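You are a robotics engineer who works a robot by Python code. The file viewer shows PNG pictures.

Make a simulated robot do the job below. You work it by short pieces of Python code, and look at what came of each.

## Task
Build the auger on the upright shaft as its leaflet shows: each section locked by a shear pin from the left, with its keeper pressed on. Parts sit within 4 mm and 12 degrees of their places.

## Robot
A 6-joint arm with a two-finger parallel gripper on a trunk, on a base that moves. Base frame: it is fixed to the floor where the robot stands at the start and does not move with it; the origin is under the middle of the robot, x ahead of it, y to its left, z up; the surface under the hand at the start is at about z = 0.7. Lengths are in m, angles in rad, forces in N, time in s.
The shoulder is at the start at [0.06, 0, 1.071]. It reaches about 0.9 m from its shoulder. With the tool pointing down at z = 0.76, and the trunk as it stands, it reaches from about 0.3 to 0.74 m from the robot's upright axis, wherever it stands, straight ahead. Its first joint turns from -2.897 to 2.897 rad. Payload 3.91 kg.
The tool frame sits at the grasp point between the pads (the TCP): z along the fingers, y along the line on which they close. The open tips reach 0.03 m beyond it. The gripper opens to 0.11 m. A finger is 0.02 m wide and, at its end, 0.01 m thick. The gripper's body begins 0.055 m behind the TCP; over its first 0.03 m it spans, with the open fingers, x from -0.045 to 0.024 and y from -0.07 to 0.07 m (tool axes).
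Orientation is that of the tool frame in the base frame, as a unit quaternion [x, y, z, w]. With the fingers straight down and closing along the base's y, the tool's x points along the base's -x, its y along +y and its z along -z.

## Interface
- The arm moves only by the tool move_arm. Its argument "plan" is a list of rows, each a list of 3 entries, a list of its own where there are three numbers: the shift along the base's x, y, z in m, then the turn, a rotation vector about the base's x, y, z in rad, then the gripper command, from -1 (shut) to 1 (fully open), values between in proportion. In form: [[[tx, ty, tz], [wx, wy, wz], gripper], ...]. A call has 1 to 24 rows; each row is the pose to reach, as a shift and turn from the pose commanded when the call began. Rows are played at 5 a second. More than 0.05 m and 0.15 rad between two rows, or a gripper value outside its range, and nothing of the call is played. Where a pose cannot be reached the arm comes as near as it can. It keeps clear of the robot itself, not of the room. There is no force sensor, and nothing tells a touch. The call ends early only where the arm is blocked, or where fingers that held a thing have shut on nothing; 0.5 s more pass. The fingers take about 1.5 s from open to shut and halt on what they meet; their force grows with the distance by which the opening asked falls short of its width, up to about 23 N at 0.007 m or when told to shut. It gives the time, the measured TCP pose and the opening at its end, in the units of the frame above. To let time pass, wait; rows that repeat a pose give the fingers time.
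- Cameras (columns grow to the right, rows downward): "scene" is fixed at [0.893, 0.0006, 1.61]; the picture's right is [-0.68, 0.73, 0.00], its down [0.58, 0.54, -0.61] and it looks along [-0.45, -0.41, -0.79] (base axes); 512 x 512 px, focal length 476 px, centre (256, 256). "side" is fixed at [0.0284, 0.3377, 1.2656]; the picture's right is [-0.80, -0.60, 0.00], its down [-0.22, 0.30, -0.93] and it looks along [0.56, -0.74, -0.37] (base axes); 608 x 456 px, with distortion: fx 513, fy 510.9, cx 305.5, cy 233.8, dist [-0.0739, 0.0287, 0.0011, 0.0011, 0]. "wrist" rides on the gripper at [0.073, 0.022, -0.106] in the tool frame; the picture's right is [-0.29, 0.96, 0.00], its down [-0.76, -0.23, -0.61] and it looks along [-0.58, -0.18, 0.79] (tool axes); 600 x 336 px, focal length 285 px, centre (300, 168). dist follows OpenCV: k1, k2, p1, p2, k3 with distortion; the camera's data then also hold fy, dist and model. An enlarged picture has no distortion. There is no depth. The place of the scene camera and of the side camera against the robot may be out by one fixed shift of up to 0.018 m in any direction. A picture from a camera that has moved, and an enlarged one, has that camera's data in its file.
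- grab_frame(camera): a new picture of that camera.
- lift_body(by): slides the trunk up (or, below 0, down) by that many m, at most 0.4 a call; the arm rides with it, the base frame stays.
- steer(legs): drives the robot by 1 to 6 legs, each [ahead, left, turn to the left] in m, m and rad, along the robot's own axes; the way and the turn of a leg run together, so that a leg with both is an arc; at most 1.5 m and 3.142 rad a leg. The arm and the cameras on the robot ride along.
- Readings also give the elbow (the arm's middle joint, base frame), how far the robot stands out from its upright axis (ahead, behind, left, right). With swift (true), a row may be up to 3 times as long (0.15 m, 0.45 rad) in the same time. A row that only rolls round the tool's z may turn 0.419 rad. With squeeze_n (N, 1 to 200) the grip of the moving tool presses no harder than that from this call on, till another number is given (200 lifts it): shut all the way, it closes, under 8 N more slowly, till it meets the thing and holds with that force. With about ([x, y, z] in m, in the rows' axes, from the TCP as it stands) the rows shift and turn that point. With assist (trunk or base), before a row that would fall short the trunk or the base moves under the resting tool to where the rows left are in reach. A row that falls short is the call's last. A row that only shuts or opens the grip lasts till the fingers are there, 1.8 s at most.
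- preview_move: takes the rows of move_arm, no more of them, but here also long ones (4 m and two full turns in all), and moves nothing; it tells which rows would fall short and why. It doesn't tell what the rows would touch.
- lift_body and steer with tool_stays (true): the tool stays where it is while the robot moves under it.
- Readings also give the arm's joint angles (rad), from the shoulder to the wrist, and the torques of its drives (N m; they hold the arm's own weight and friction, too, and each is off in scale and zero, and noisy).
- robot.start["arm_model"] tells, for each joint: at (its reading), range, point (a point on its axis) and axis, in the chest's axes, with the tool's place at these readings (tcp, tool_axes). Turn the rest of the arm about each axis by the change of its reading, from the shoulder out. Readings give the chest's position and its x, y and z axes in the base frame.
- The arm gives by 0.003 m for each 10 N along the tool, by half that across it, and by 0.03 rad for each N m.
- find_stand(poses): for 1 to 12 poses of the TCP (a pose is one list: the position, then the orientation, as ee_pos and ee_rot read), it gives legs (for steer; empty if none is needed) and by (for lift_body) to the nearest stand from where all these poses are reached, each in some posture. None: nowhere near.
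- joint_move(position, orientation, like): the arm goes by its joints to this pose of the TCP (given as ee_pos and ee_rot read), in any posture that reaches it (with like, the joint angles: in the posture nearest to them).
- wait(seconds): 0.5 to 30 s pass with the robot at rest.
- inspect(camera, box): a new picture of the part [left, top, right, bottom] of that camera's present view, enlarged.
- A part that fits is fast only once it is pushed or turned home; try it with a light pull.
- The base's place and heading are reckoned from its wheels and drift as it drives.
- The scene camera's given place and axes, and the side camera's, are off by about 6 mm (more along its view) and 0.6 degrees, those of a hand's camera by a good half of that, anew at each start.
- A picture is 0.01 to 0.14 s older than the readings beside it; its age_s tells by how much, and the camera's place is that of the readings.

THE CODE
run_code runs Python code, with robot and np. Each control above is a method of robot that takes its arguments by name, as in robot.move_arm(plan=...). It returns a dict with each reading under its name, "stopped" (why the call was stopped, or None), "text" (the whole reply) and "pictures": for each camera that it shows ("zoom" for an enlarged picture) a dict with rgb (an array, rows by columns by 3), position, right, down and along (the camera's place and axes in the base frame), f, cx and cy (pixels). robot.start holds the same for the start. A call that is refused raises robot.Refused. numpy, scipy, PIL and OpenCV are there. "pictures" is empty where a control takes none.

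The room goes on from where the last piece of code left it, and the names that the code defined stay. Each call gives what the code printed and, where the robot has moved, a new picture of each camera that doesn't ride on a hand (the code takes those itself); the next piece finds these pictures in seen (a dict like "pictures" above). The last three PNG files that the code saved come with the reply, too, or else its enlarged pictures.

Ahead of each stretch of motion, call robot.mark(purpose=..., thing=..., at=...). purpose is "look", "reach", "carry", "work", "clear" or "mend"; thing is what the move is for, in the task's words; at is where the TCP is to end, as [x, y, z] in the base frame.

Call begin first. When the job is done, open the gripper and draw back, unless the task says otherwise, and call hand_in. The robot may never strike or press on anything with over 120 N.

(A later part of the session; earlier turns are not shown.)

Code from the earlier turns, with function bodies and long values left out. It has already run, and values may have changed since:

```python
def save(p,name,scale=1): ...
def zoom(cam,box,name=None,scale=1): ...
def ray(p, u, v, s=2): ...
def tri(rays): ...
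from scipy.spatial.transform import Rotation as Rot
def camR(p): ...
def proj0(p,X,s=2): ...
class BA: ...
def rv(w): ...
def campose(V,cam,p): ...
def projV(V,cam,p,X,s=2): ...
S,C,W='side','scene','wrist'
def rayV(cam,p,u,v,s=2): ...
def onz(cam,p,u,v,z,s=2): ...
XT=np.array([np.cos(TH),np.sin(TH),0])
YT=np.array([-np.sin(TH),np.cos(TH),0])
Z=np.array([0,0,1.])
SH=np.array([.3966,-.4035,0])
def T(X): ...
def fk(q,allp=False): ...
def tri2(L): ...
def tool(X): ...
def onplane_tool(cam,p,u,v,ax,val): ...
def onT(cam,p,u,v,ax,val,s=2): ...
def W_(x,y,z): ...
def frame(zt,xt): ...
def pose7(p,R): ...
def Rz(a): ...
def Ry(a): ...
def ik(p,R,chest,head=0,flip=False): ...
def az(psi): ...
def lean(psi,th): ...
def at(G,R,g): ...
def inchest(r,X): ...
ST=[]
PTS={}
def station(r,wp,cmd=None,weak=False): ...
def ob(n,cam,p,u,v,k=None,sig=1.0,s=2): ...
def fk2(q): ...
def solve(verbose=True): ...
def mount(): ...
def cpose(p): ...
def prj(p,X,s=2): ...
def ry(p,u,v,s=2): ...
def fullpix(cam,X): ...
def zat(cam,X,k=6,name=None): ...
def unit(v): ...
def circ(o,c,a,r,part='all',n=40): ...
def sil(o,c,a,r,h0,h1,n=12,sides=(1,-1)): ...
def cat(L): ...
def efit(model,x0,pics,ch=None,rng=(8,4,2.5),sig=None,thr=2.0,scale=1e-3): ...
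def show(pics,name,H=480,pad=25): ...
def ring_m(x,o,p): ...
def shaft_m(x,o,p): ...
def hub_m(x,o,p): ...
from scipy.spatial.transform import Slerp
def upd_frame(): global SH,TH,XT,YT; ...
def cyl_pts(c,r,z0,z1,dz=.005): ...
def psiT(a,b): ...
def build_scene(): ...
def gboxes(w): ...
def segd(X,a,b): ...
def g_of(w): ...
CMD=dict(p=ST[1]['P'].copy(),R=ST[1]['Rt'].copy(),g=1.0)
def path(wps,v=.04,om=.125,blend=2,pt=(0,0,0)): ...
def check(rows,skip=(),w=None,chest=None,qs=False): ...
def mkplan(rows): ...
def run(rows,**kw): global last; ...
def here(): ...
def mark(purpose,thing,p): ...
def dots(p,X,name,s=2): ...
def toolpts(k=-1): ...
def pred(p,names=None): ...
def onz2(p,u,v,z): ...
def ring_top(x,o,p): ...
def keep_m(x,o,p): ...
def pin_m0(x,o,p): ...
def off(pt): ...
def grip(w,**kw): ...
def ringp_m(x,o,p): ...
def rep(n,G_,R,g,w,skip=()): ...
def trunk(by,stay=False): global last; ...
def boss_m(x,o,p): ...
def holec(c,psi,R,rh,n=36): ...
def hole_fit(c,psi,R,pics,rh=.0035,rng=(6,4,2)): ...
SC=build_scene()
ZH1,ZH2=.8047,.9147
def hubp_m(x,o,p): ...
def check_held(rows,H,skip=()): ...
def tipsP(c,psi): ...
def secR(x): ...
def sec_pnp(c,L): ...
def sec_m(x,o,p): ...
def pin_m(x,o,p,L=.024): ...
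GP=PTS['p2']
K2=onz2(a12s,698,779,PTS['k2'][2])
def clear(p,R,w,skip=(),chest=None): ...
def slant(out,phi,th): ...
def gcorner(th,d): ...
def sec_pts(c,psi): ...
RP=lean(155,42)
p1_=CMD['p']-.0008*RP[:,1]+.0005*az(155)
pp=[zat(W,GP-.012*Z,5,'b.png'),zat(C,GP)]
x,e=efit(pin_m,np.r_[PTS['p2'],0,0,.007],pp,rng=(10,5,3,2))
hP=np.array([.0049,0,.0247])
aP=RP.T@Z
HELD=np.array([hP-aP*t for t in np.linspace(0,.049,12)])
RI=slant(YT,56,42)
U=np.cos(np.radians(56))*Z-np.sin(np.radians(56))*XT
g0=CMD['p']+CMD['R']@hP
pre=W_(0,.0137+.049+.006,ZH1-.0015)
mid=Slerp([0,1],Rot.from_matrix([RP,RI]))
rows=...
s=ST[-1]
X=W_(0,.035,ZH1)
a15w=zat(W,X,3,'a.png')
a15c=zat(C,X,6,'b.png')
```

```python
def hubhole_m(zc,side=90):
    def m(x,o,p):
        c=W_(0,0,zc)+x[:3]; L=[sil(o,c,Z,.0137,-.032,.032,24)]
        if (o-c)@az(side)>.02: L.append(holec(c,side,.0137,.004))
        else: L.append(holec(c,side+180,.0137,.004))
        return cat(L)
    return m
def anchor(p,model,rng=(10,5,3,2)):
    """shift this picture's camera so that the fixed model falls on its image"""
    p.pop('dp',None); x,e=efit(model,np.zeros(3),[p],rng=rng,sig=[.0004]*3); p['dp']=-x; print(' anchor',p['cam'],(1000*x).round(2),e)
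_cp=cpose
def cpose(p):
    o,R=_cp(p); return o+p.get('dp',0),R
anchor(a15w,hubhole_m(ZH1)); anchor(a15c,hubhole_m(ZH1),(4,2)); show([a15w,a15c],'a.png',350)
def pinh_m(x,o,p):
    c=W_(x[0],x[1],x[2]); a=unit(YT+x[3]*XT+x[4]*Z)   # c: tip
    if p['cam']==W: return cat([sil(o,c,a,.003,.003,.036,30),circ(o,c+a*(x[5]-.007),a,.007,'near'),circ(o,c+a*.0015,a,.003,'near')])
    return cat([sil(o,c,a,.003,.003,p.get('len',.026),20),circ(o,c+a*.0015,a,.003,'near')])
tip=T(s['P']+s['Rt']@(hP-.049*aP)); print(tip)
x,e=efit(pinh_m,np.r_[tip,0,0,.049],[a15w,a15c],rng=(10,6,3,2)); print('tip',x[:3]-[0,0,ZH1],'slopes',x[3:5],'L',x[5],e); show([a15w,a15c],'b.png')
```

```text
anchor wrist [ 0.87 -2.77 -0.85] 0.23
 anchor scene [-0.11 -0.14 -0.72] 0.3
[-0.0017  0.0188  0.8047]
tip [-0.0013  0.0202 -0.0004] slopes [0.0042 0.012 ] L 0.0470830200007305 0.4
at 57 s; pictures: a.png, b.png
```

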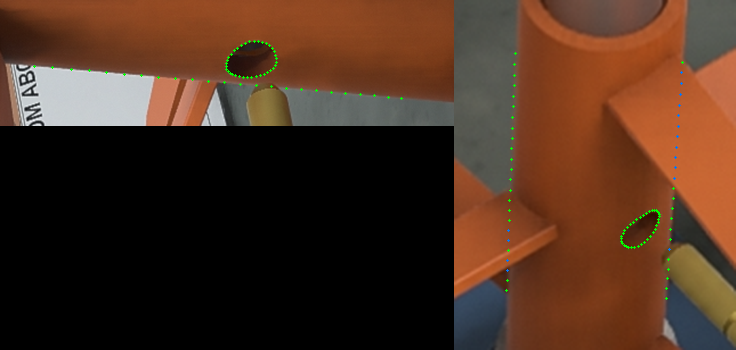

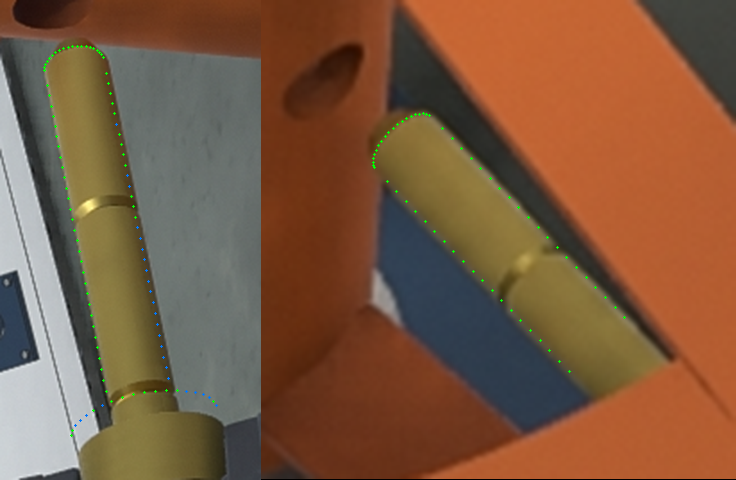

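```python
def anchor(p,model,X,rng=(10,5,3,2),ch=None):
    p.pop('dp',None); d=unit(X-cpose(p)[0]); e1=unit(np.cross(d,Z)); B=np.stack([e1,np.cross(d,e1)],1)
    x,e=efit(lambda x,o,p:model(B@x,o,p),np.zeros(2),[p],rng=rng,ch=ch); p['dp']=-B@x; print(' anchor',p['cam'],(1000*B@x).round(2),e)
H1=W_(0,.0137,ZH1)
anchor(a15w,hubhole_m(ZH1),H1); anchor(a15c,hubhole_m(ZH1),H1,(4,2))
def pinh_m(x,o,p):
    c=W_(x[0],x[1],x[2]); a=unit(YT+x[3]*XT+x[4]*Z); r=x[6]
    if p['cam']==W: return cat([sil(o,c,a,r,.003,.034,30),circ(o,c+a*(x[5]-.007),a,.007,'near'),circ(o,c+a*.0015,a,r,'near')])
    return cat([sil(o,c,a,r,.003,p.get('len',.026),20),circ(o,c+a*.0015,a,r,'near')])
x,e=efit(pinh_m,np.r_[-.0013,.0195,ZH1-.0004,0,0,.049,.003],[a15w,a15c],rng=(8,5,3,2)); print('tip',x[:3]-[0,0,ZH1],'slopes',x[3:5],'L',x[5:],e); show([a15w,a15c],'b.png')
```

```text
anchor wrist [-0.78 -0.65  0.08] 0.38
 anchor scene [ 0.22  0.11 -0.19] 0.3
tip [-0.0013  0.0202 -0.0005] slopes [0.004  0.0098] L [0.0484 0.0032] 0.1
at 57 s; pictures: b.png
```

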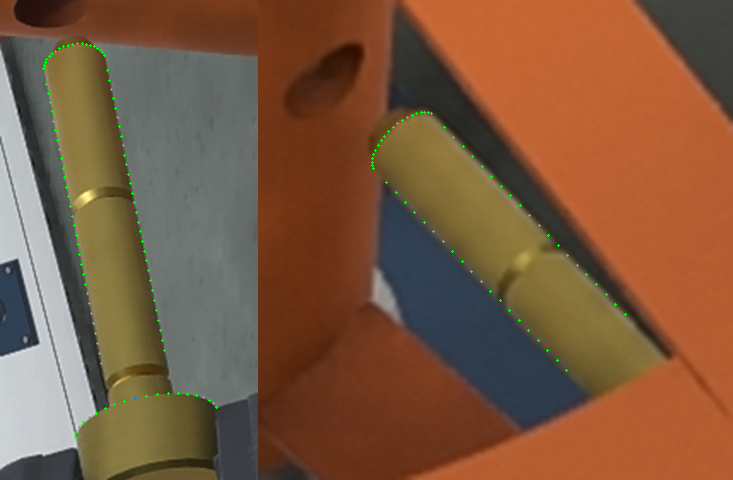

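```python
tP=hP-.0484*aP
def pin_fix(x,zc):
    a=unit(YT+x[3]*XT+x[4]*Z); Rn=rv(np.cross(a,YT))@CMD['R']; return CMD['p']+CMD['R']@tP-x[0]*XT-(x[2]-zc)*Z,Rn
t1,Rn=pin_fix(x,ZH1)
mark('work','push the first shear pin through hub and shaft',CMD['p']-.048*YT)
run(path([(t1-.0045*YT,Rn,None,.003)],pt=tP,blend=1)); w16=here()
X=W_(0,.03,ZH1); pw=zat(W,X,3); pc=zat(C,X,6)
anchor(pw,hubhole_m(ZH1),H1); anchor(pc,hubhole_m(ZH1),H1,(3,2))
x,e=efit(pinh_m,np.r_[0,.0157,ZH1,0,0,.0484,.003175],[pw,pc],rng=(8,5,3,2),sig=[1,1,1,1,1,1e-4,2e-5]); print('tip',x[:3]-[0,0,ZH1],'slopes',x[3:5],'L',x[5:],e); show([pw,pc],'b.png',pad=50)
```

```text
t 57.7 w 0.0125 read-cmd [-0.1  0.3  2.3] [-3.  4.  6.] fk-cmd [ 0.  -0.3  1.3] [1. 4. 5.] trunk 0.139 
  q [-0.304, 1.03, 0.0, 2.093, -1.698, 1.19, 1.077] tau [-0.03, -12.06, 0.06, 0.9, -0.01, 1.45, 0.06]
 anchor wrist [ 0.16 -0.16  0.59] 0.38
 anchor scene [ 0.13  0.24 -0.19] 0.51
tip [0.0009 0.016  0.0006] slopes [-0.0003 -0.0059] L [0.0482 0.0032] 0.11
at 58 s; pictures: scene, side, b.png
```

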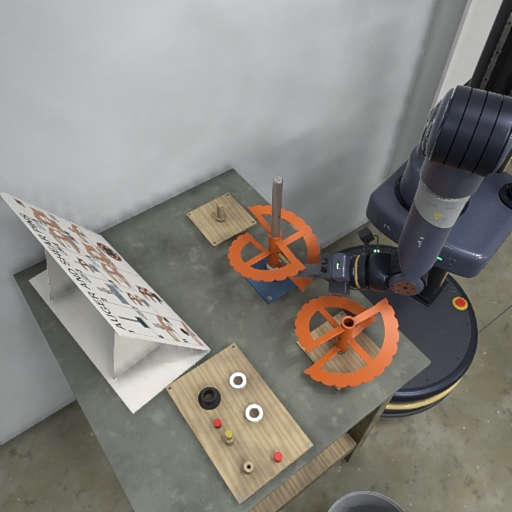

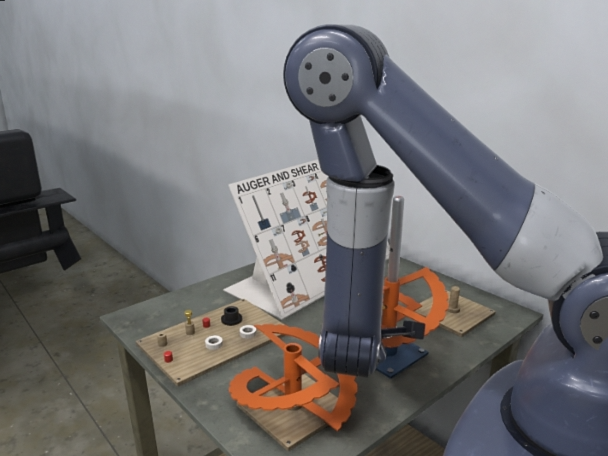

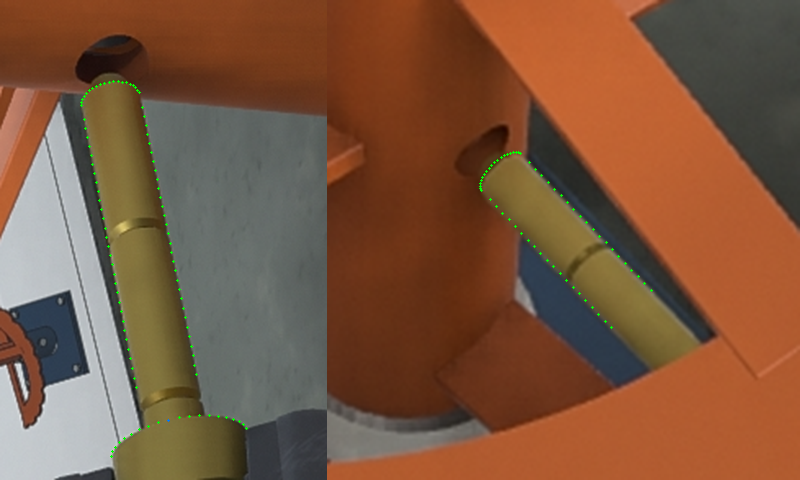

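```python
t1=CMD['p']+CMD['R']@tP-.00055*XT-.0004*Z
run(path([(t1-.002*YT,Rn,None,.002),(t1-.013*YT,Rn,None,.003)],pt=tP,blend=1)); w17=here()
def pinin_m(x,o,p):   # x: head underside in table frame, slopes
    c=W_(x[0],x[1],x[2]); a=unit(YT+x[3]*XT+x[4]*Z); L=[]
    if p['len']>.008: L.append(sil(o,c,a,.003175,-p['len'],-.006,24))
    if p['cam']==W or p.get('head'): L+= [circ(o,c,a,.007,'near'),circ(o,c+a*.0062,a,.007,'near')]
    return cat(L)
X=W_(0,.025,ZH1); pw=zat(W,X,3); pc=zat(C,X,6); pw['len']=pc['len']=.029
anchor(pw,hubhole_m(ZH1),H1); anchor(pc,hubhole_m(ZH1),H1,(3,2))
x,e=efit(pinin_m,np.r_[0,.0443,ZH1,0,0],[pw,pc],rng=(8,5,3,2)); print('head',x[:3]-[0,0,ZH1],'slopes',x[3:5],e); show([pw,pc],'b.png',pad=60)
```

```text
t 59.2 w 0.0125 read-cmd [-0.6 -1.2  1.2] [-4.  4.  3.] fk-cmd [-0.3 -0.7  0.8] [-1.  4.  6.] trunk 0.139 
  q [-0.262, 1.037, 0.0, 2.112, -1.751, 1.196, 1.103] tau [0.08, -12.12, -0.04, 0.89, 0.0, 1.28, 0.03]
 anchor wrist [ 0.   -0.02  0.05] 0.33
 anchor scene [ 0.1   0.09 -0.11] 0.53
head [-0.0001  0.0441 -0.0007] slopes [ 0.0057 -0.0142] 0.2
at 59 s; pictures: scene, side, b.png
```

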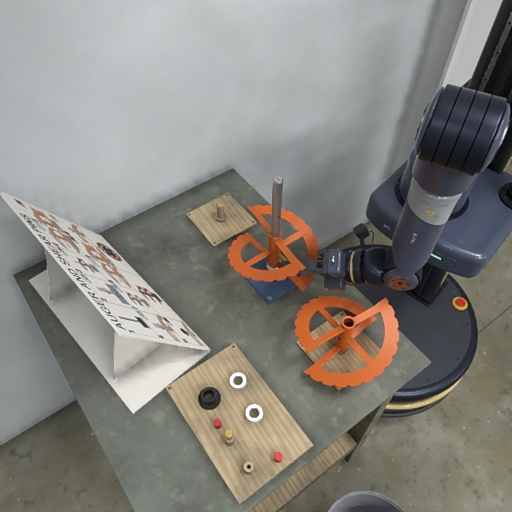

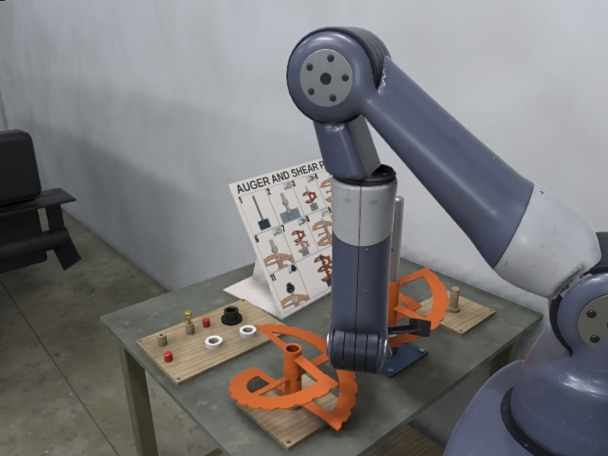

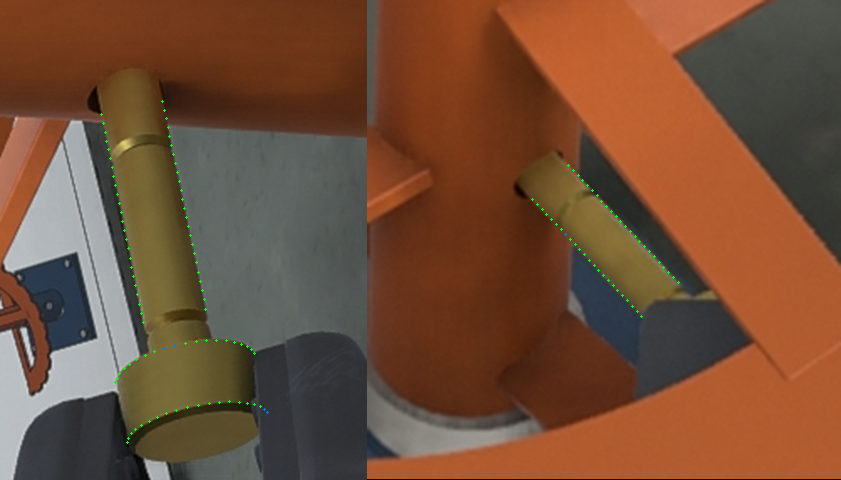

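```python
h0=CMD['p']+CMD['R']@hP+.0004*Z; Rn=rv(.006*XT)@CMD['R']
rows=path([(h0-.004*YT,Rn,None,.004),(h0-.024*YT,Rn,None,.005),(h0-.0316*YT,Rn,None,.003)],pt=hP,blend=1); check(rows,w=.0125)
run(rows); w18=here()
X=W_(0,.01,ZH1); pw=zat(W,X,3,'a.png'); pc=zat(C,X,6,'b.png'); pw['len']=0
x,e=efit(pinin_m,np.r_[0,.0137,ZH1,0,0],[pw],rng=(8,5,3,2),sig=[.0002,1,.0002,.005,.005]); print('head',x[:3]-[0,0,ZH1],e)
```

```text
9 rows; clear mm {'shaft': (4.0, 9), 'boss': (41.1, 9), 'A': (23.5, 1), 'S1': (6.4, 8), 'hub1': (0.5, 9)}
 q min [-0.26  1.04  2.11 -1.87  1.19  1.11] max [-0.15  1.04  2.15 -1.75  1.2   1.15] step [0.02 0.   0.01 0.02 0.   0.01]
t 61.3 w 0.0126 read-cmd [0.4 0.2 2. ] [-0. -2.  3.] fk-cmd [0.  0.2 1. ] [-1.  1.  5.] trunk 0.139 
  q [-0.152, 1.037, 0.0, 2.149, -1.876, 1.204, 1.148] tau [-0.5, -11.38, 0.07, 0.64, 0.15, 1.58, 0.03]
head [-0.0046  0.0148  0.0023] 0.22
at 61 s; pictures: scene, side, a.png, b.png
```

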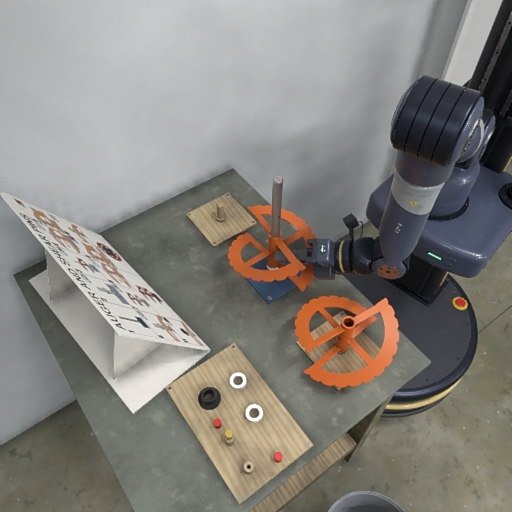

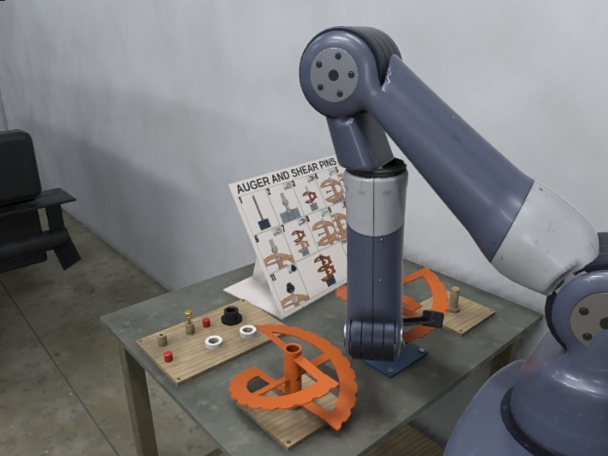

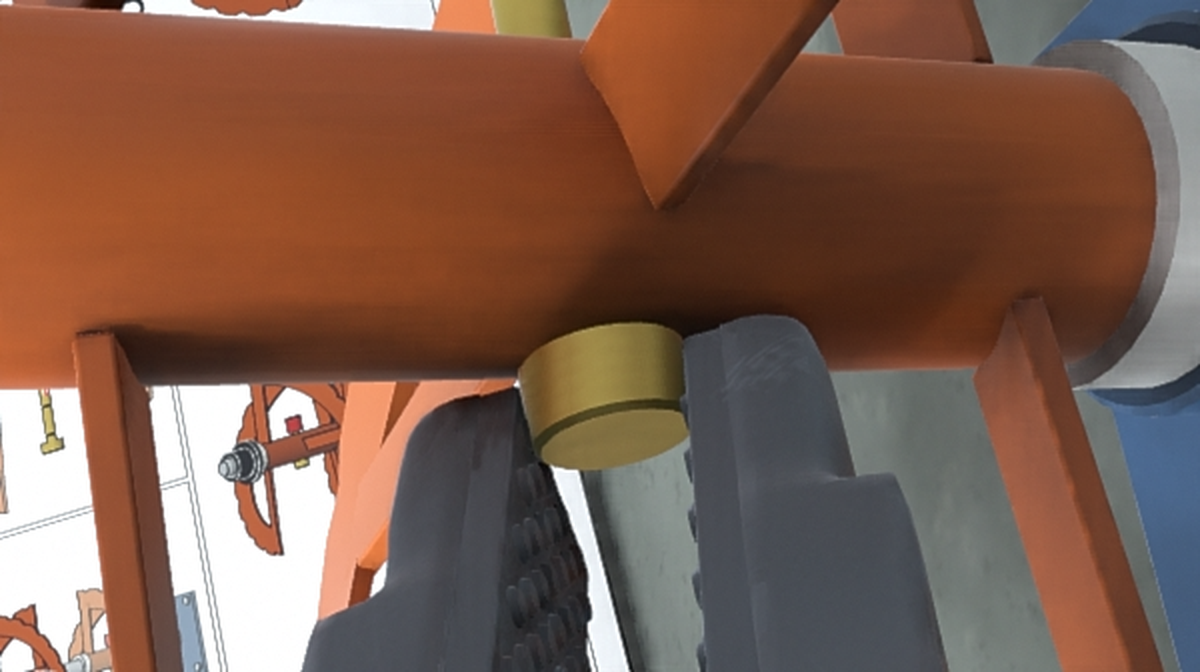

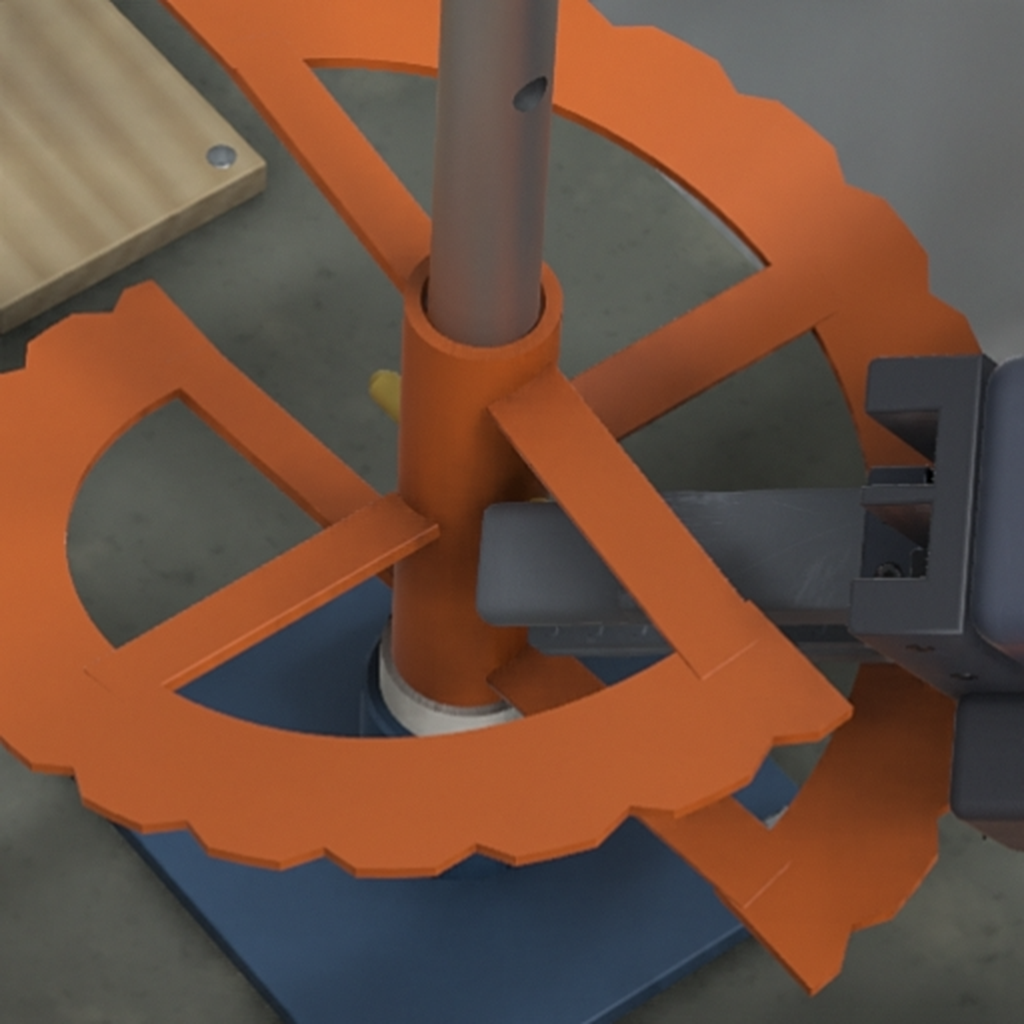

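```python
def tip_m(zc):
    def m(x,o,p):
        c=W_(x[1],x[0],zc+x[2]); return cat([sil(o,c,YT,.003175,.002,.006,6),circ(o,c+.0015*YT,YT,.003175,'near')])
    return m
def tipY(zc,y0=-.0277,name=None,cams=(W,C)):
    X=W_(0,-.018,zc); pp=[zat(c,X,5 if c==W else 6) for c in cams]; out=[]
    for p in pp:
        if p['cam']==W:
            xx,e=efit(lambda x,o,p:sil(o,W_(0,x[0],zc),Z,.0137,.006,.03,20),[0.],[p],rng=(10,5,2)); p['dp']=-xx[0]*YT
    x,e=efit(tip_m(zc),[y0,0,0],pp,rng=(12,6,3,2))
    if name: show(pp,name,300,40)
    return (1000*x).round(2),e
print('before',tipY(ZH1,name='a.png'))
p0=CMD['p'].copy(); Rn=CMD['R'].copy()
run([(p0-.002*YT,Rn,-1),(p0-.0035*YT,Rn,-1)]); here(); print('pressed',tipY(ZH1))
run([(p0,Rn,-1),(p0+.0025*YT,Rn,-1)]); here(); print('pulled',tipY(ZH1,name='b.png'))
```

```text
before (array([-28.05,   0.06,   0.4 ]), 0.2)
t 62.0 w 0.0126 read-cmd [-0.6  3.4  2.1] [ 1. -0.  8.] fk-cmd [0.2 2.1 1.1] [ 1. -3. 10.] trunk 0.139 
  q [-0.145, 1.037, 0.0, 2.155, -1.892, 1.206, 1.159] tau [3.16, -10.85, 0.31, 2.8, 0.91, 1.67, 0.03]
pressed (array([-28.75,   0.02,  -0.25]), 0.19)
t 62.6 w 0.0126 read-cmd [-0.7 -0.7  1.7] [-7.  1.  3.] fk-cmd [-0.9 -0.9  0.3] [-5.  0.  3.] trunk 0.139 
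  q [-0.159, 1.042, 0.0, 2.147, -1.868, 1.208, 1.15] tau [0.26, -11.78, 0.15, 0.37, -0.07, 0.89, -0.01]
pulled (array([-26.64,  -0.47,   0.32]), 0.22)
at 63 s; pictures: scene, side, a.png, b.png
```

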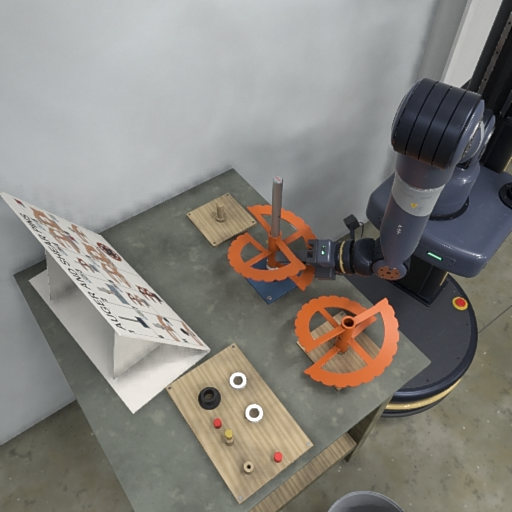

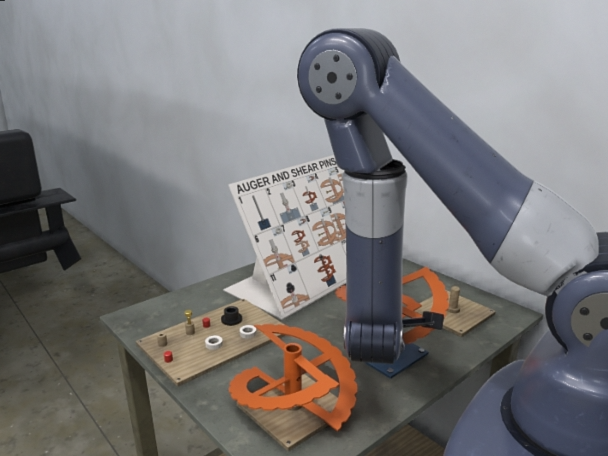

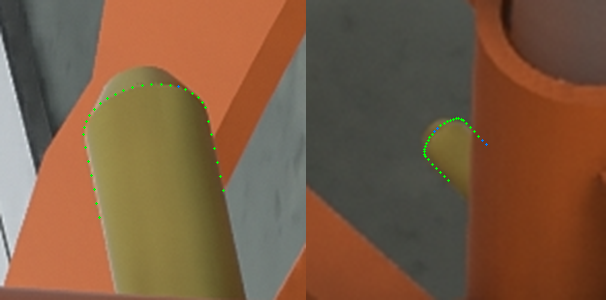

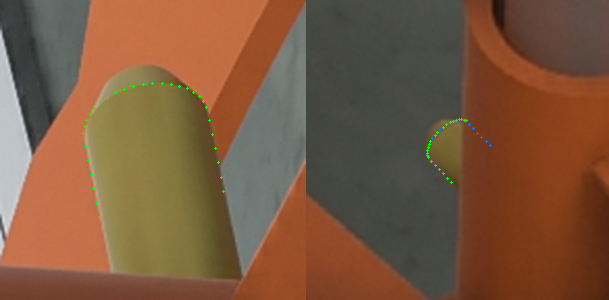

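```python
run([(p0-.001*YT,Rn,-1),(p0-.0045*YT,Rn,-1),(p0-.008*YT,Rn,-1)]); here(); print('pressed',tipY(ZH1)); zat(W,W_(0,0,ZH1),3,'a.png')
run([(p0-.003*YT,Rn,-1),(p0+.002*YT,Rn,-1)]); here(); print('pulled',tipY(ZH1)); zat(W,W_(0,0,ZH1),3,'b.png')
```

```text
t 63.6 w 0.0126 read-cmd [0.8 7.6 2. ] [ 5. -2. 16.] fk-cmd [0.7 5.5 1. ] [ 7. -4. 16.] trunk 0.139 
  q [-0.138, 1.035, 0.0, 2.161, -1.908, 1.203, 1.166] tau [7.71, -10.66, 0.04, 4.12, 1.9, 2.63, -0.01]
pressed (array([-29.16,   0.51,  -0.12]), 0.26)
t 64.9 w 0.0126 read-cmd [ 0.3 -0.1  0.7] [-2.  1.  1.] fk-cmd [ 0.2 -1.1  1.1] [ 0.  0. -1.] trunk 0.139 
  q [-0.155, 1.035, 0.0, 2.145, -1.866, 1.201, 1.143] tau [-1.19, -12.35, 0.11, -0.12, -0.31, 1.46, -0.05]
pulled (array([-27.78,   0.32,   0.25]), 0.47)
at 65 s; pictures: scene, side, a.png, b.png
```

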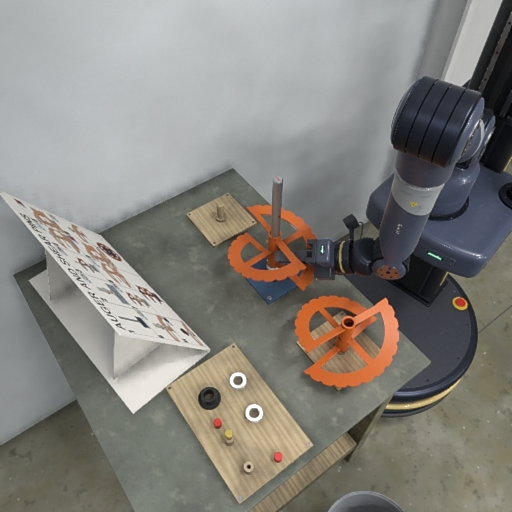

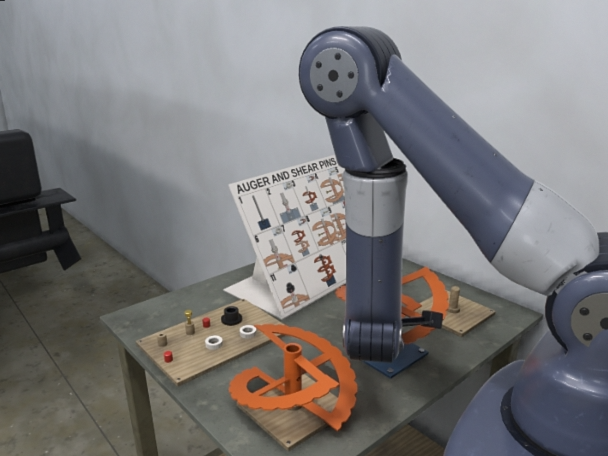

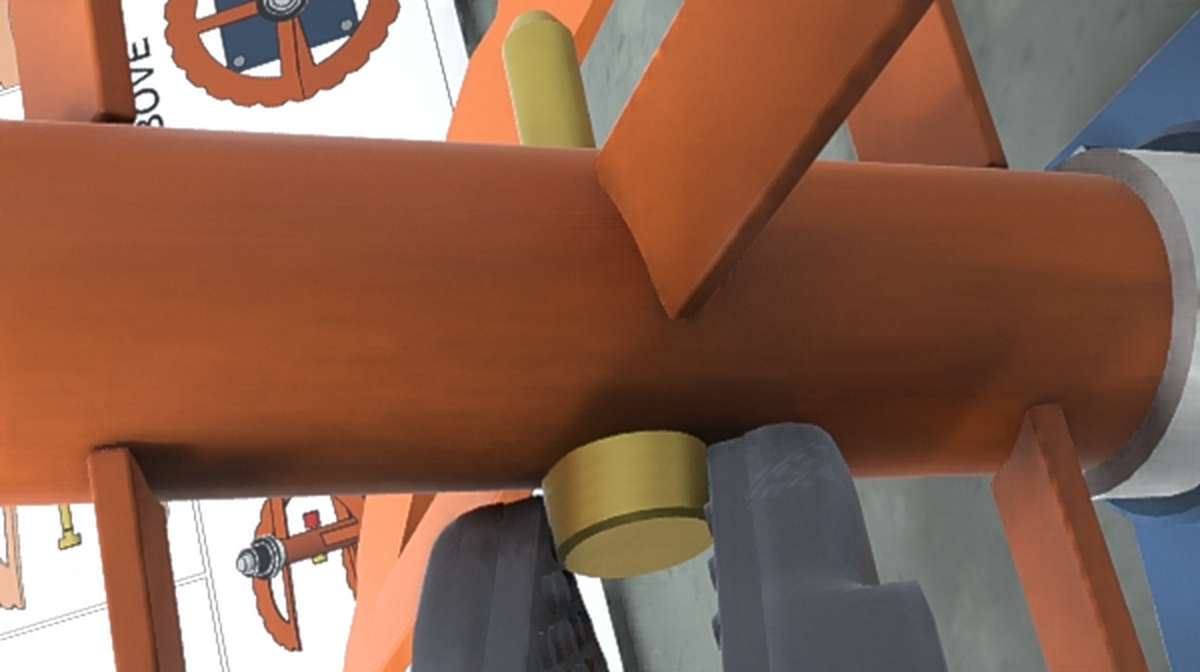

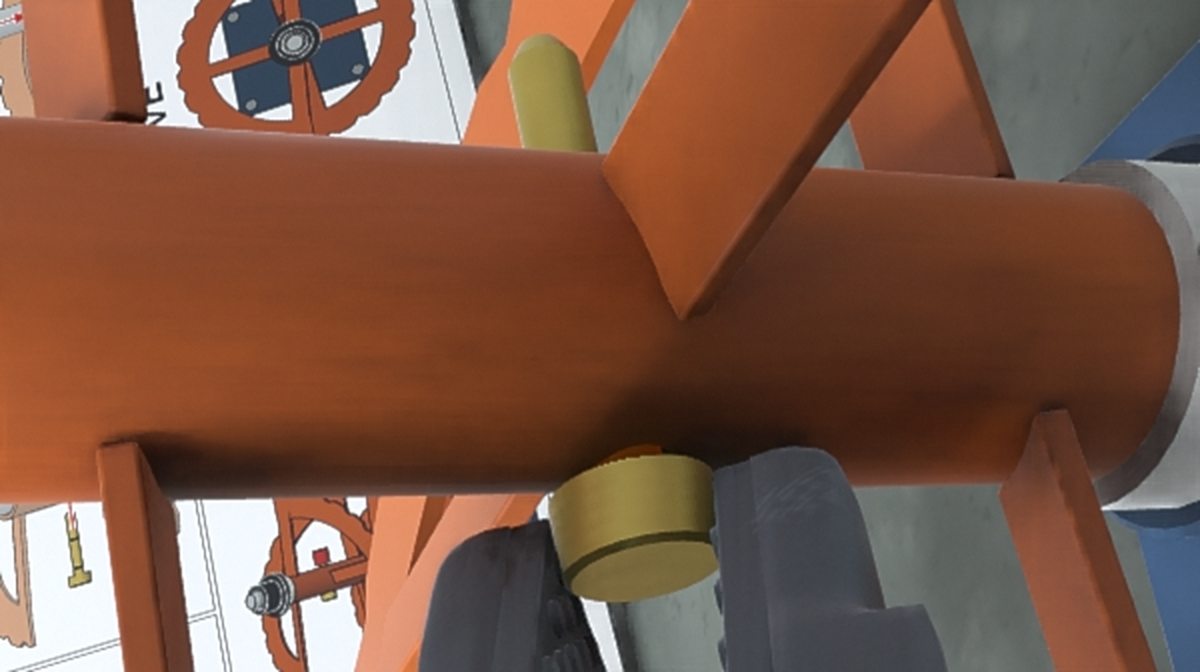

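```python
run([(p0+.004*YT,Rn,-1)]); here(); print('pulled',tipY(ZH1,name='a.png')); zat(W,W_(0,0,ZH1),3,'b.png')
```

```text
t 65.4 w 0.0126 read-cmd [-0.   0.3  1. ] [-2.  1.  1.] fk-cmd [ 0.2 -0.2  0.6] [-1.  1.  0.] trunk 0.139 
  q [-0.166, 1.037, 0.0, 2.142, -1.855, 1.201, 1.141] tau [-0.53, -11.96, 0.16, -0.2, -0.42, 1.42, -0.04]
pulled (array([-26.15,  -2.18,   0.81]), 1.01)
at 65 s; pictures: scene, side, a.png, b.png
```

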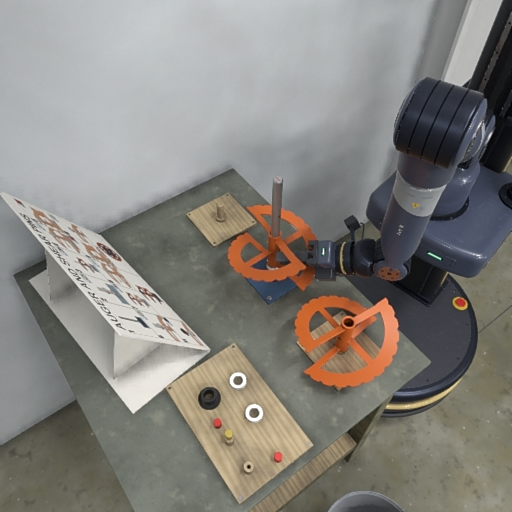

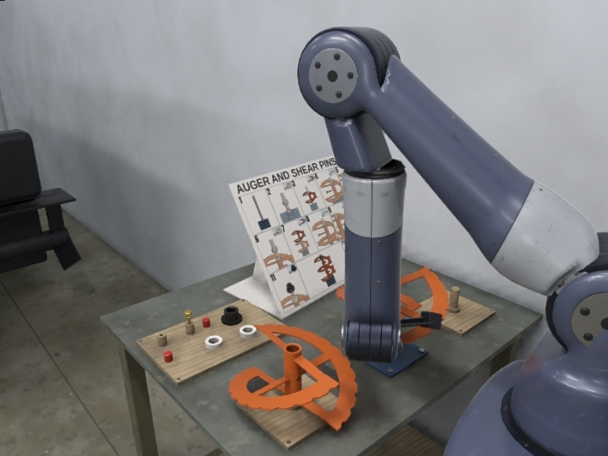

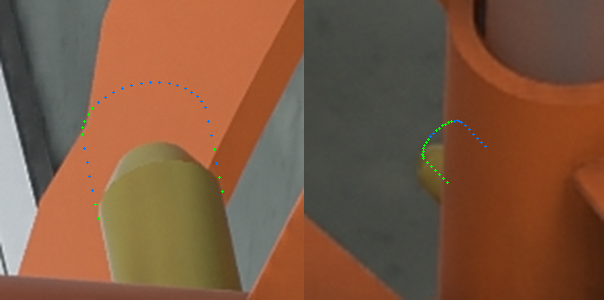

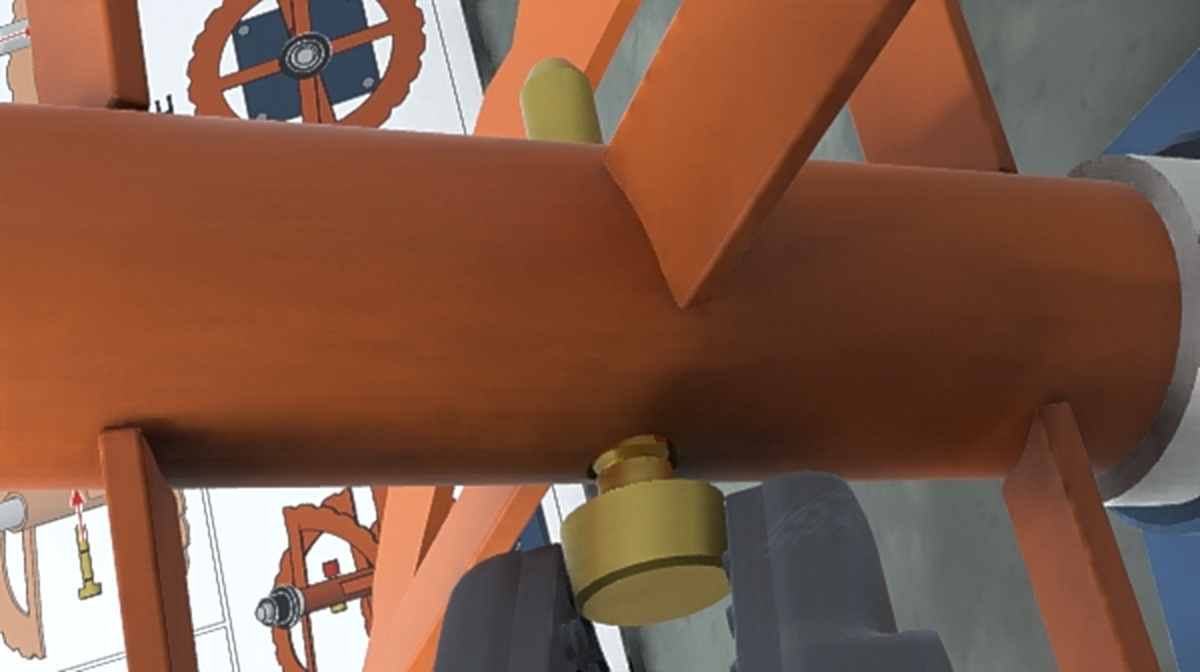

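```python
run([(p0+.001*YT,Rn,-1),(p0-.001*YT,Rn,-1)])
mark('clear','first shear pin',CMD['p']); grip(.02); here(); print('released',tipY(ZH1,name='a.png'))
skip=[n for n in SC if n not in ('S1','A','shaft','pegB')]
def gkeep(th,d=.010):  # tool point of the keeper's closed end
    t=np.radians(th); return np.array([0,0,.03-d/np.cos(t)+.005*np.tan(t)])
for th in (4,8,12,16,20,25,30):
    L=[]
    for phi in (0,30,60,75,90,100):
        R=slant(-YT,phi,th); g=gkeep(th); m={}
        for dy,w in ((0,.021),(.009,.014),(.018,.014)):
            q,o=clear(at(W_(0,-.032-dy,ZH1),R,g),R,w,skip)
            for n in ('S1','pegB','wall'): m[n]=min(m.get(n,9),o[n])
        L.append((phi,int(1000*m['S1']),int(1000*m['pegB']),int(1000*m['wall']),round(float(q[5]),2)))
    print(th,L)
pp=[zat(S,K2),zat(C,K2)]; x,e=efit(keep_m,np.r_[K2,.0075,.016],pp,rng=(8,4,2)); print(x,e,T(x[:3])); K2=x[:3].copy(); show(pp,'b.png',300)
pg=zat(C,PTS['Btop']-.06*Z,6); x,e=efit(lambda x,o,p:cat([circ(o,np.r_[PTS['Btop'][:2],x[0]],Z,.0093,'far')]),[.762],[pg],rng=(8,4)); print('peg top',x)
```

```text
t 66.3 w 0.0126 read-cmd [-0.1  1.   1.3] [2. 1. 1.] fk-cmd [0.3 0.2 1. ] [2. 1. 3.] trunk 0.139 
  q [-0.148, 1.035, 0.0, 2.149, -1.878, 1.201, 1.147] tau [0.49, -12.23, -0.01, 0.57, -0.21, 1.73, 0.03]
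t 66.8 w 0.0193 read-cmd [0.4 0.9 1.3] [1. 3. 1.] fk-cmd [1. 0. 1.] [1. 1. 3.] trunk 0.139 
  q [-0.147, 1.035, 0.0, 2.147, -1.878, 1.201, 1.145] tau [0.35, -11.1, 0.27, 1.12, 0.16, 1.36, 0.03]
released (array([-28.75,  -0.84,  -0.26]), 0.68)
4 [(0, 9, 7, 29, 1.95), (30, 7, 6, 29, 1.93), (60, 4, 2, 29, 1.94), (75, 3, 0, 29, 1.95), (90, 4, -3, 29, 1.96), (100, 6, -5, 29, 1.97)]
8 [(0, 4, 17, 30, 1.89), (30, 3, 15, 30, 1.86), (60, 1, 8, 30, 1.87), (75, 1, 4, 30, 1.89), (90, 3, -1, 30, 1.92), (100, 5, -5, 30, 1.94)]
12 [(0, 0, 28, 33, 1.83), (30, 0, 25, 33, 1.79), (60, -1, 16, 33, 1.81), (75, 0, 10, 33, 1.84), (90, 2, 3, 33, 1.88), (100, 5, -1, 33, 1.91)]
16 [(0, -1, 38, 36, 1.77), (30, 0, 34, 36, 1.72), (60, -3, 25, 36, 1.75), (75, -2, 18, 36, 1.78), (90, 0, 10, 36, 1.84), (100, 5, 4, 36, 1.88)]
20 [(0, -3, 45, 41, 1.72), (30, -2, 40, 41, 1.65), (60, -6, 33, 41, 1.68), (75, -4, 26, 41, 1.73), (90, 0, 17, 41, 1.8), (100, 4, 11, 41, 1.85)]
25 [(0, -8, 55, 48, 1.64), (30, -9, 49, 48, 1.56), (60, -8, 41, 48, 1.6), (75, -6, 37, 48, 1.67), (90, -1, 28, 48, 1.75), (100, 4, 22, 48, 1.82)]
30 [(0, -10, 65, 57, 1.56), (30, -9, 60, 57, 1.47), (60, -9, 50, 57, 1.53), (75, -7, 44, 57, 1.61), (90, -3, 39, 57, 1.71), (100, 3, 33, 57, 1.79)]
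[ 0.6937 -0.1267  0.7245  0.0075  0.0157] 0.13 [0.2372 0.3247 0.7245]
peg top [0.7595]
at 67 s; pictures: scene, side, a.png, b.png
```

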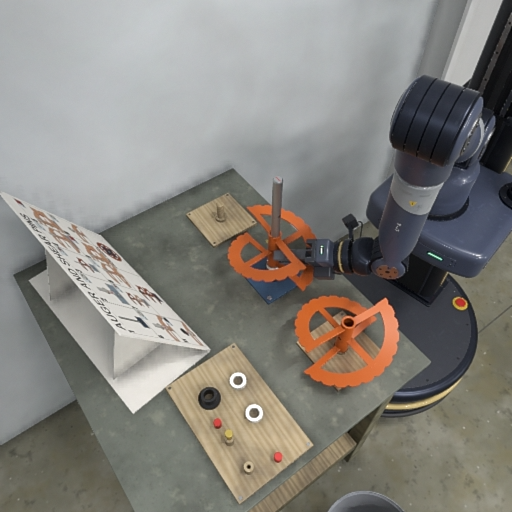

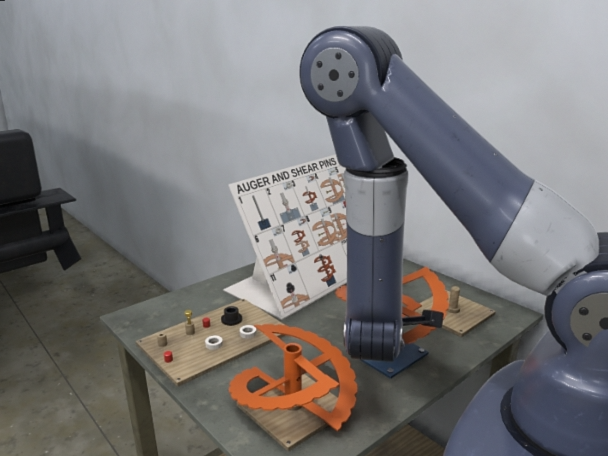

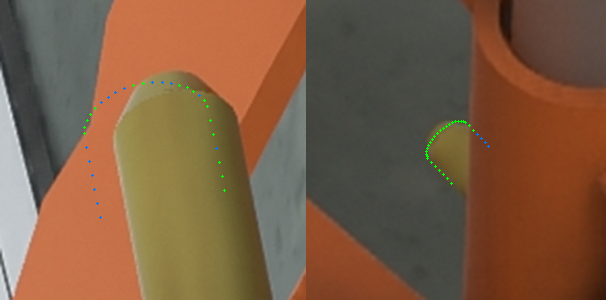

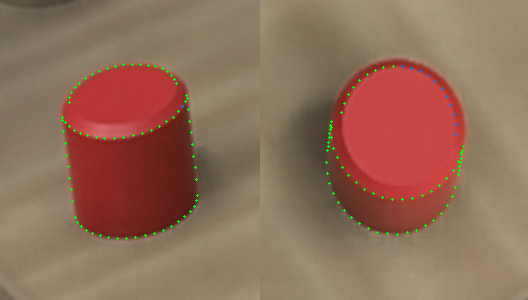

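```python
SC['pegB']=cyl_pts(PTS['Btop'],.0095,.708,.760); SC['k2']=cyl_pts(K2,.0075,.7085,.7245)
def pin_pts(zc): return np.array([W_(r*np.cos(a),y,zc+r*np.sin(a)) for r,ys in ((.007,(.014,.0175,.0207)),(.0032,(-.016,-.02,-.024,-.029))) for y in ys for a in np.linspace(0,6.28,12)])
SC['pin1']=pin_pts(ZH1)
gK=gkeep(5); print(gK)
for phi in (-40,-25,-10,0):
    R=slant(-YT,phi,5); q,o=clear(at(W_(0,-.032,ZH1),R,gK),R,.022,skip); print(phi,q.round(2),{n:round(1000*float(d)) for n,d in o.items()})
RK=lean(125,5); h0=CMD['p']+CMD['R']@gK
mid=Slerp([0,1],Rot.from_matrix([CMD['R'],RK]))
rows=path([(h0+.03*YT+.02*U,CMD['R'],None,.016),(h0+.07*YT+.06*U,CMD['R'],None,.03),(W_(.0,.16,.90),mid(.2).as_matrix(),None),(K2+.12*Z-.02*XT,mid(.92).as_matrix(),g_of(.034)),(K2+.025*Z,RK,None,.03)],pt=gK); check(rows)
mark('reach','first keeper',at(K2,RK,gK))
run(rows); here()
pp=[zat(W,K2,4),zat(S,K2)]; s=ST[-1]
def keepf_m(c): return lambda x,o,p: keep_m(np.r_[c+x[:3],.0075,.0158],o,p)
anchor(pp[0],keepf_m(K2),K2,(14,8,4,2)); show(pp[:1],'a.png',400,90); print(off(gK))
```

```text
[0.     0.     0.0204]
-40 [0.97 1.37 0.   1.15 0.82 1.95 1.14] {'shaft': 12, 'A': 153, 'S1': 3, 'pegB': 12, 'pin1': 8, 'table': 46, 'wall': 47}
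-25 [0.98 1.36 0.   1.17 0.82 1.92 0.87] {'shaft': 13, 'A': 154, 'S1': 5, 'pegB': 14, 'pin1': 8, 'table': 53, 'wall': 47}
-10 [0.99 1.35 0.   1.19 0.83 1.91 0.61] {'shaft': 14, 'A': 154, 'S1': 6, 'pegB': 15, 'pin1': 8, 'table': 54, 'wall': 47}
0 [0.99 1.35 0.   1.2  0.84 1.9  0.43] {'shaft': 15, 'A': 155, 'S1': 8, 'pegB': 16, 'pin1': 8, 'table': 56, 'wall': 47}
26 rows; clear mm {'shaft': (6.4, 1), 'boss': (40.1, 1), 'A': (32.6, 1), 'k2': (18.0, 26), 'holders': (24.1, 26), 'S1': (6.8, 1), 'hub1': (2.6, 1), 'pin1': (2.2, 1), 'table': (30.5, 26)}
 q min [-0.49  0.7   0.71 -1.86  1.12  0.78] max [-0.16  1.29  2.19 -0.09  1.37  1.38] step [0.09 0.08 0.1  0.14 0.07 0.1 ]
t 73.8 w 0.0345 read-cmd [ 0.5 -2.3  2.1] [1. 3. 1.] fk-cmd [ 0.4 -2.2  1.1] [1. 0. 1.] trunk 0.139 
  q [-0.171, 1.285, 0.0, 0.714, -0.093, 1.124, 1.377] tau [-0.19, -19.07, 0.16, -5.98, -0.05, -0.05, -0.01]
 anchor wrist [-0.9  -0.52  0.21] 0.37
[-0.0002 -0.002   0.0011]
at 74 s; pictures: scene, side, a.png
```

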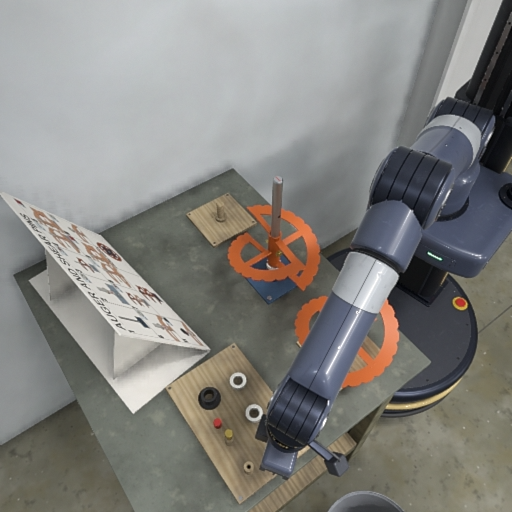

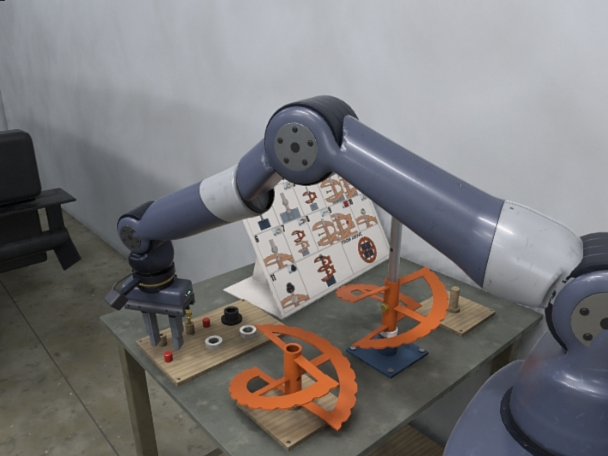

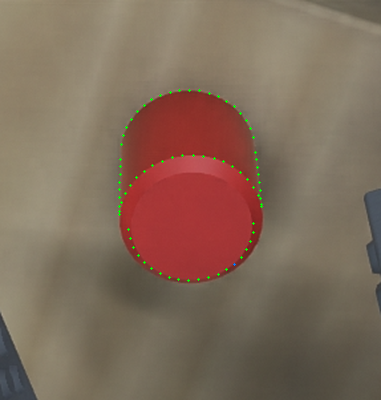

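```python
run(path([(K2-[.0005,-.0012,.0017],RK,None,.014)],pt=gK)); grip(0); here(); s=ST[-1]
def keepp_m(a0):
    e1=unit(np.cross(a0,XT)); e2=np.cross(e1,a0)
    def m(x,o,p):
        c=x[:3]; a=unit(a0+x[3]*e1+x[4]*e2); L=[sil(o,c,a,.0075,-.015,-.002,10)]
        if (o-c)@a>0: L+=[circ(o,c-a*.001,a,.0075,'near'),circ(o,c-a*.016,a,.0075,'near'),circ(o,c,a,.0063,'all')]
        else: L+=[circ(o,c-a*.016,a,.0075,'all')]
        return cat(L)
    return m,lambda x:unit(a0+x[3]*e1+x[4]*e2)
m,ax=keepp_m(Z); pp=[zat(W,K2,4),zat(S,K2)]
x,e=efit(m,np.r_[K2,0,0],pp[:1],rng=(14,8,4,2)); hK=s['Rt'].T@(x[:3]-s['P']); aK=s['Rt'].T@ax(x); print(x,e,hK,aK,RK.T@Z); show(pp[:1],'a.png',400,70)
SC.pop('k2',None); aK=RK.T@Z; hK=gK.copy(); HELD=np.array([hK-aK*t+.0075*np.array([np.cos(a),np.sin(a),0]) for t in (0,.016) for a in np.linspace(0,6.28,10)])
RKI=slant(-YT,4,5); pre=W_(0,-.0295-.016-.008,ZH1-.0012); g0=CMD['p']+CMD['R']@hK
rows=path([(g0+.06*Z,RK,None,.03),(W_(.17,.22,.97),lean(150,5),None,.045),(W_(.085,.05,1.06),slant(-YT,15,70),None,.045),(W_(.06,-.05,.97),slant(-YT,8,35),None),(pre+.04*XT+.03*Z,RKI,None,.03),(pre+.015*XT+.002*Z,RKI,None,.018),(pre,RKI,None,.01)],om=.135,pt=hK)
check(rows,w=.014,qs=True); check_held(rows,HELD)
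```

```text
t 74.8 w 0.0345 read-cmd [-0.8 -3.1  1.2] [-0.  4.  1.] fk-cmd [-0.4 -3.5  0.8] [2. 0. 0.] trunk 0.139 
  q [-0.171, 1.33, 0.0, 0.709, -0.094, 1.084, 1.382] tau [-0.01, -19.4, 0.23, -6.33, -0.01, -0.12, 0.06]
t 75.6 w 0.0137 read-cmd [-0.7 -1.6  1.9] [-0.  4.  1.] fk-cmd [-0.  -3.4  1.4] [ 2.  0. -0.] trunk 0.139 
  q [-0.171, 1.33, 0.0, 0.707, -0.094, 1.086, 1.382] tau [-0.17, -18.71, 0.09, -5.88, -0.03, -0.02, 0.04]
[ 0.692  -0.1263  0.7251  0.017   0.0091] 0.27 [0.0011 0.0001 0.0196] [-0.0769  0.0139 -0.9969] [-0.0872  0.     -0.9962]
30 rows; clear mm {'shaft': (33.7, 27), 'holders': (28.0, 1), 'S1': (10.2, 26), 'pegB': (12.6, 30), 'hub1': (29.5, 28), 'pin1': (14.6, 28), 'table': (12.2, 1), 'wall': (26.0, 27)}
 q min [-0.18  0.36  0.71 -0.1   1.1   0.38] max [1.02 1.38 1.44 0.89 1.97 1.39] step [0.1  0.12 0.1  0.09 0.11 0.12]
[[-0.18  1.32  0.71 -0.1   1.1   1.39]
 [-0.18  1.28  0.72 -0.09  1.13  1.38]
 [-0.17  1.21  0.76 -0.09  1.15  1.35]
 [-0.15  1.11  0.85 -0.09  1.15  1.27]
 [-0.13  1.    0.95 -0.09  1.16  1.15]
 [-0.1   0.89  1.03 -0.08  1.18  1.03]
 [-0.07  0.79  1.08 -0.07  1.21  0.91]
 [-0.03  0.71  1.13 -0.05  1.24  0.83]
 [ 0.03  0.65  1.18 -0.    1.24  0.83]
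 [ 0.09  0.59  1.23  0.06  1.23  0.87]
 [ 0.15  0.54  1.27  0.12  1.23  0.91]
 [ 0.22  0.5   1.32  0.18  1.22  0.94]
 [ 0.29  0.45  1.36  0.25  1.22  0.98]
 [ 0.36  0.41  1.39  0.31  1.23  1.01]
 [ 0.44  0.37  1.42  0.37  1.24  1.04]
 [ 0.52  0.36  1.44  0.44  1.26  1.04]
 [ 0.62  0.4   1.44  0.53  1.32  0.97]
 [ 0.71  0.49  1.41  0.62  1.41  0.85]
 [ 0.79  0.6   1.37  0.69  1.51  0.76]
 [ 0.86  0.72  1.31  0.73  1.62  0.69]
 [ 0.9   0.83  1.26  0.77  1.71  0.64]
 [ 0.93  0.94  1.22  0.8   1.77  0.6 ]
 [ 0.95  1.05  1.19  0.84  1.82  0.56]
 [ 0.96  1.17  1.15  0.87  1.88  0.52]
 [ 0.97  1.28  1.09  0.89  1.94  0.5 ]
 [ 0.98  1.35  1.07  0.89  1.97  0.47]
 [ 0.99  1.37  1.09  0.87  1.96  0.44]
 [ 1.01  1.38  1.11  0.85  1.94  0.41]
 [ 1.02  1.37  1.13  0.83  1.94  0.39]
 [ 1.02  1.37  1.14  0.83  1.93  0.38]]
 held {'shaft': (27.5, 30), 'holders': (39.2, 1), 'S1': (26.8, 26), 'hub1': (23.3, 29), 'pin1': (8.3, 29)}
at 76 s; pictures: scene, side, a.png
```

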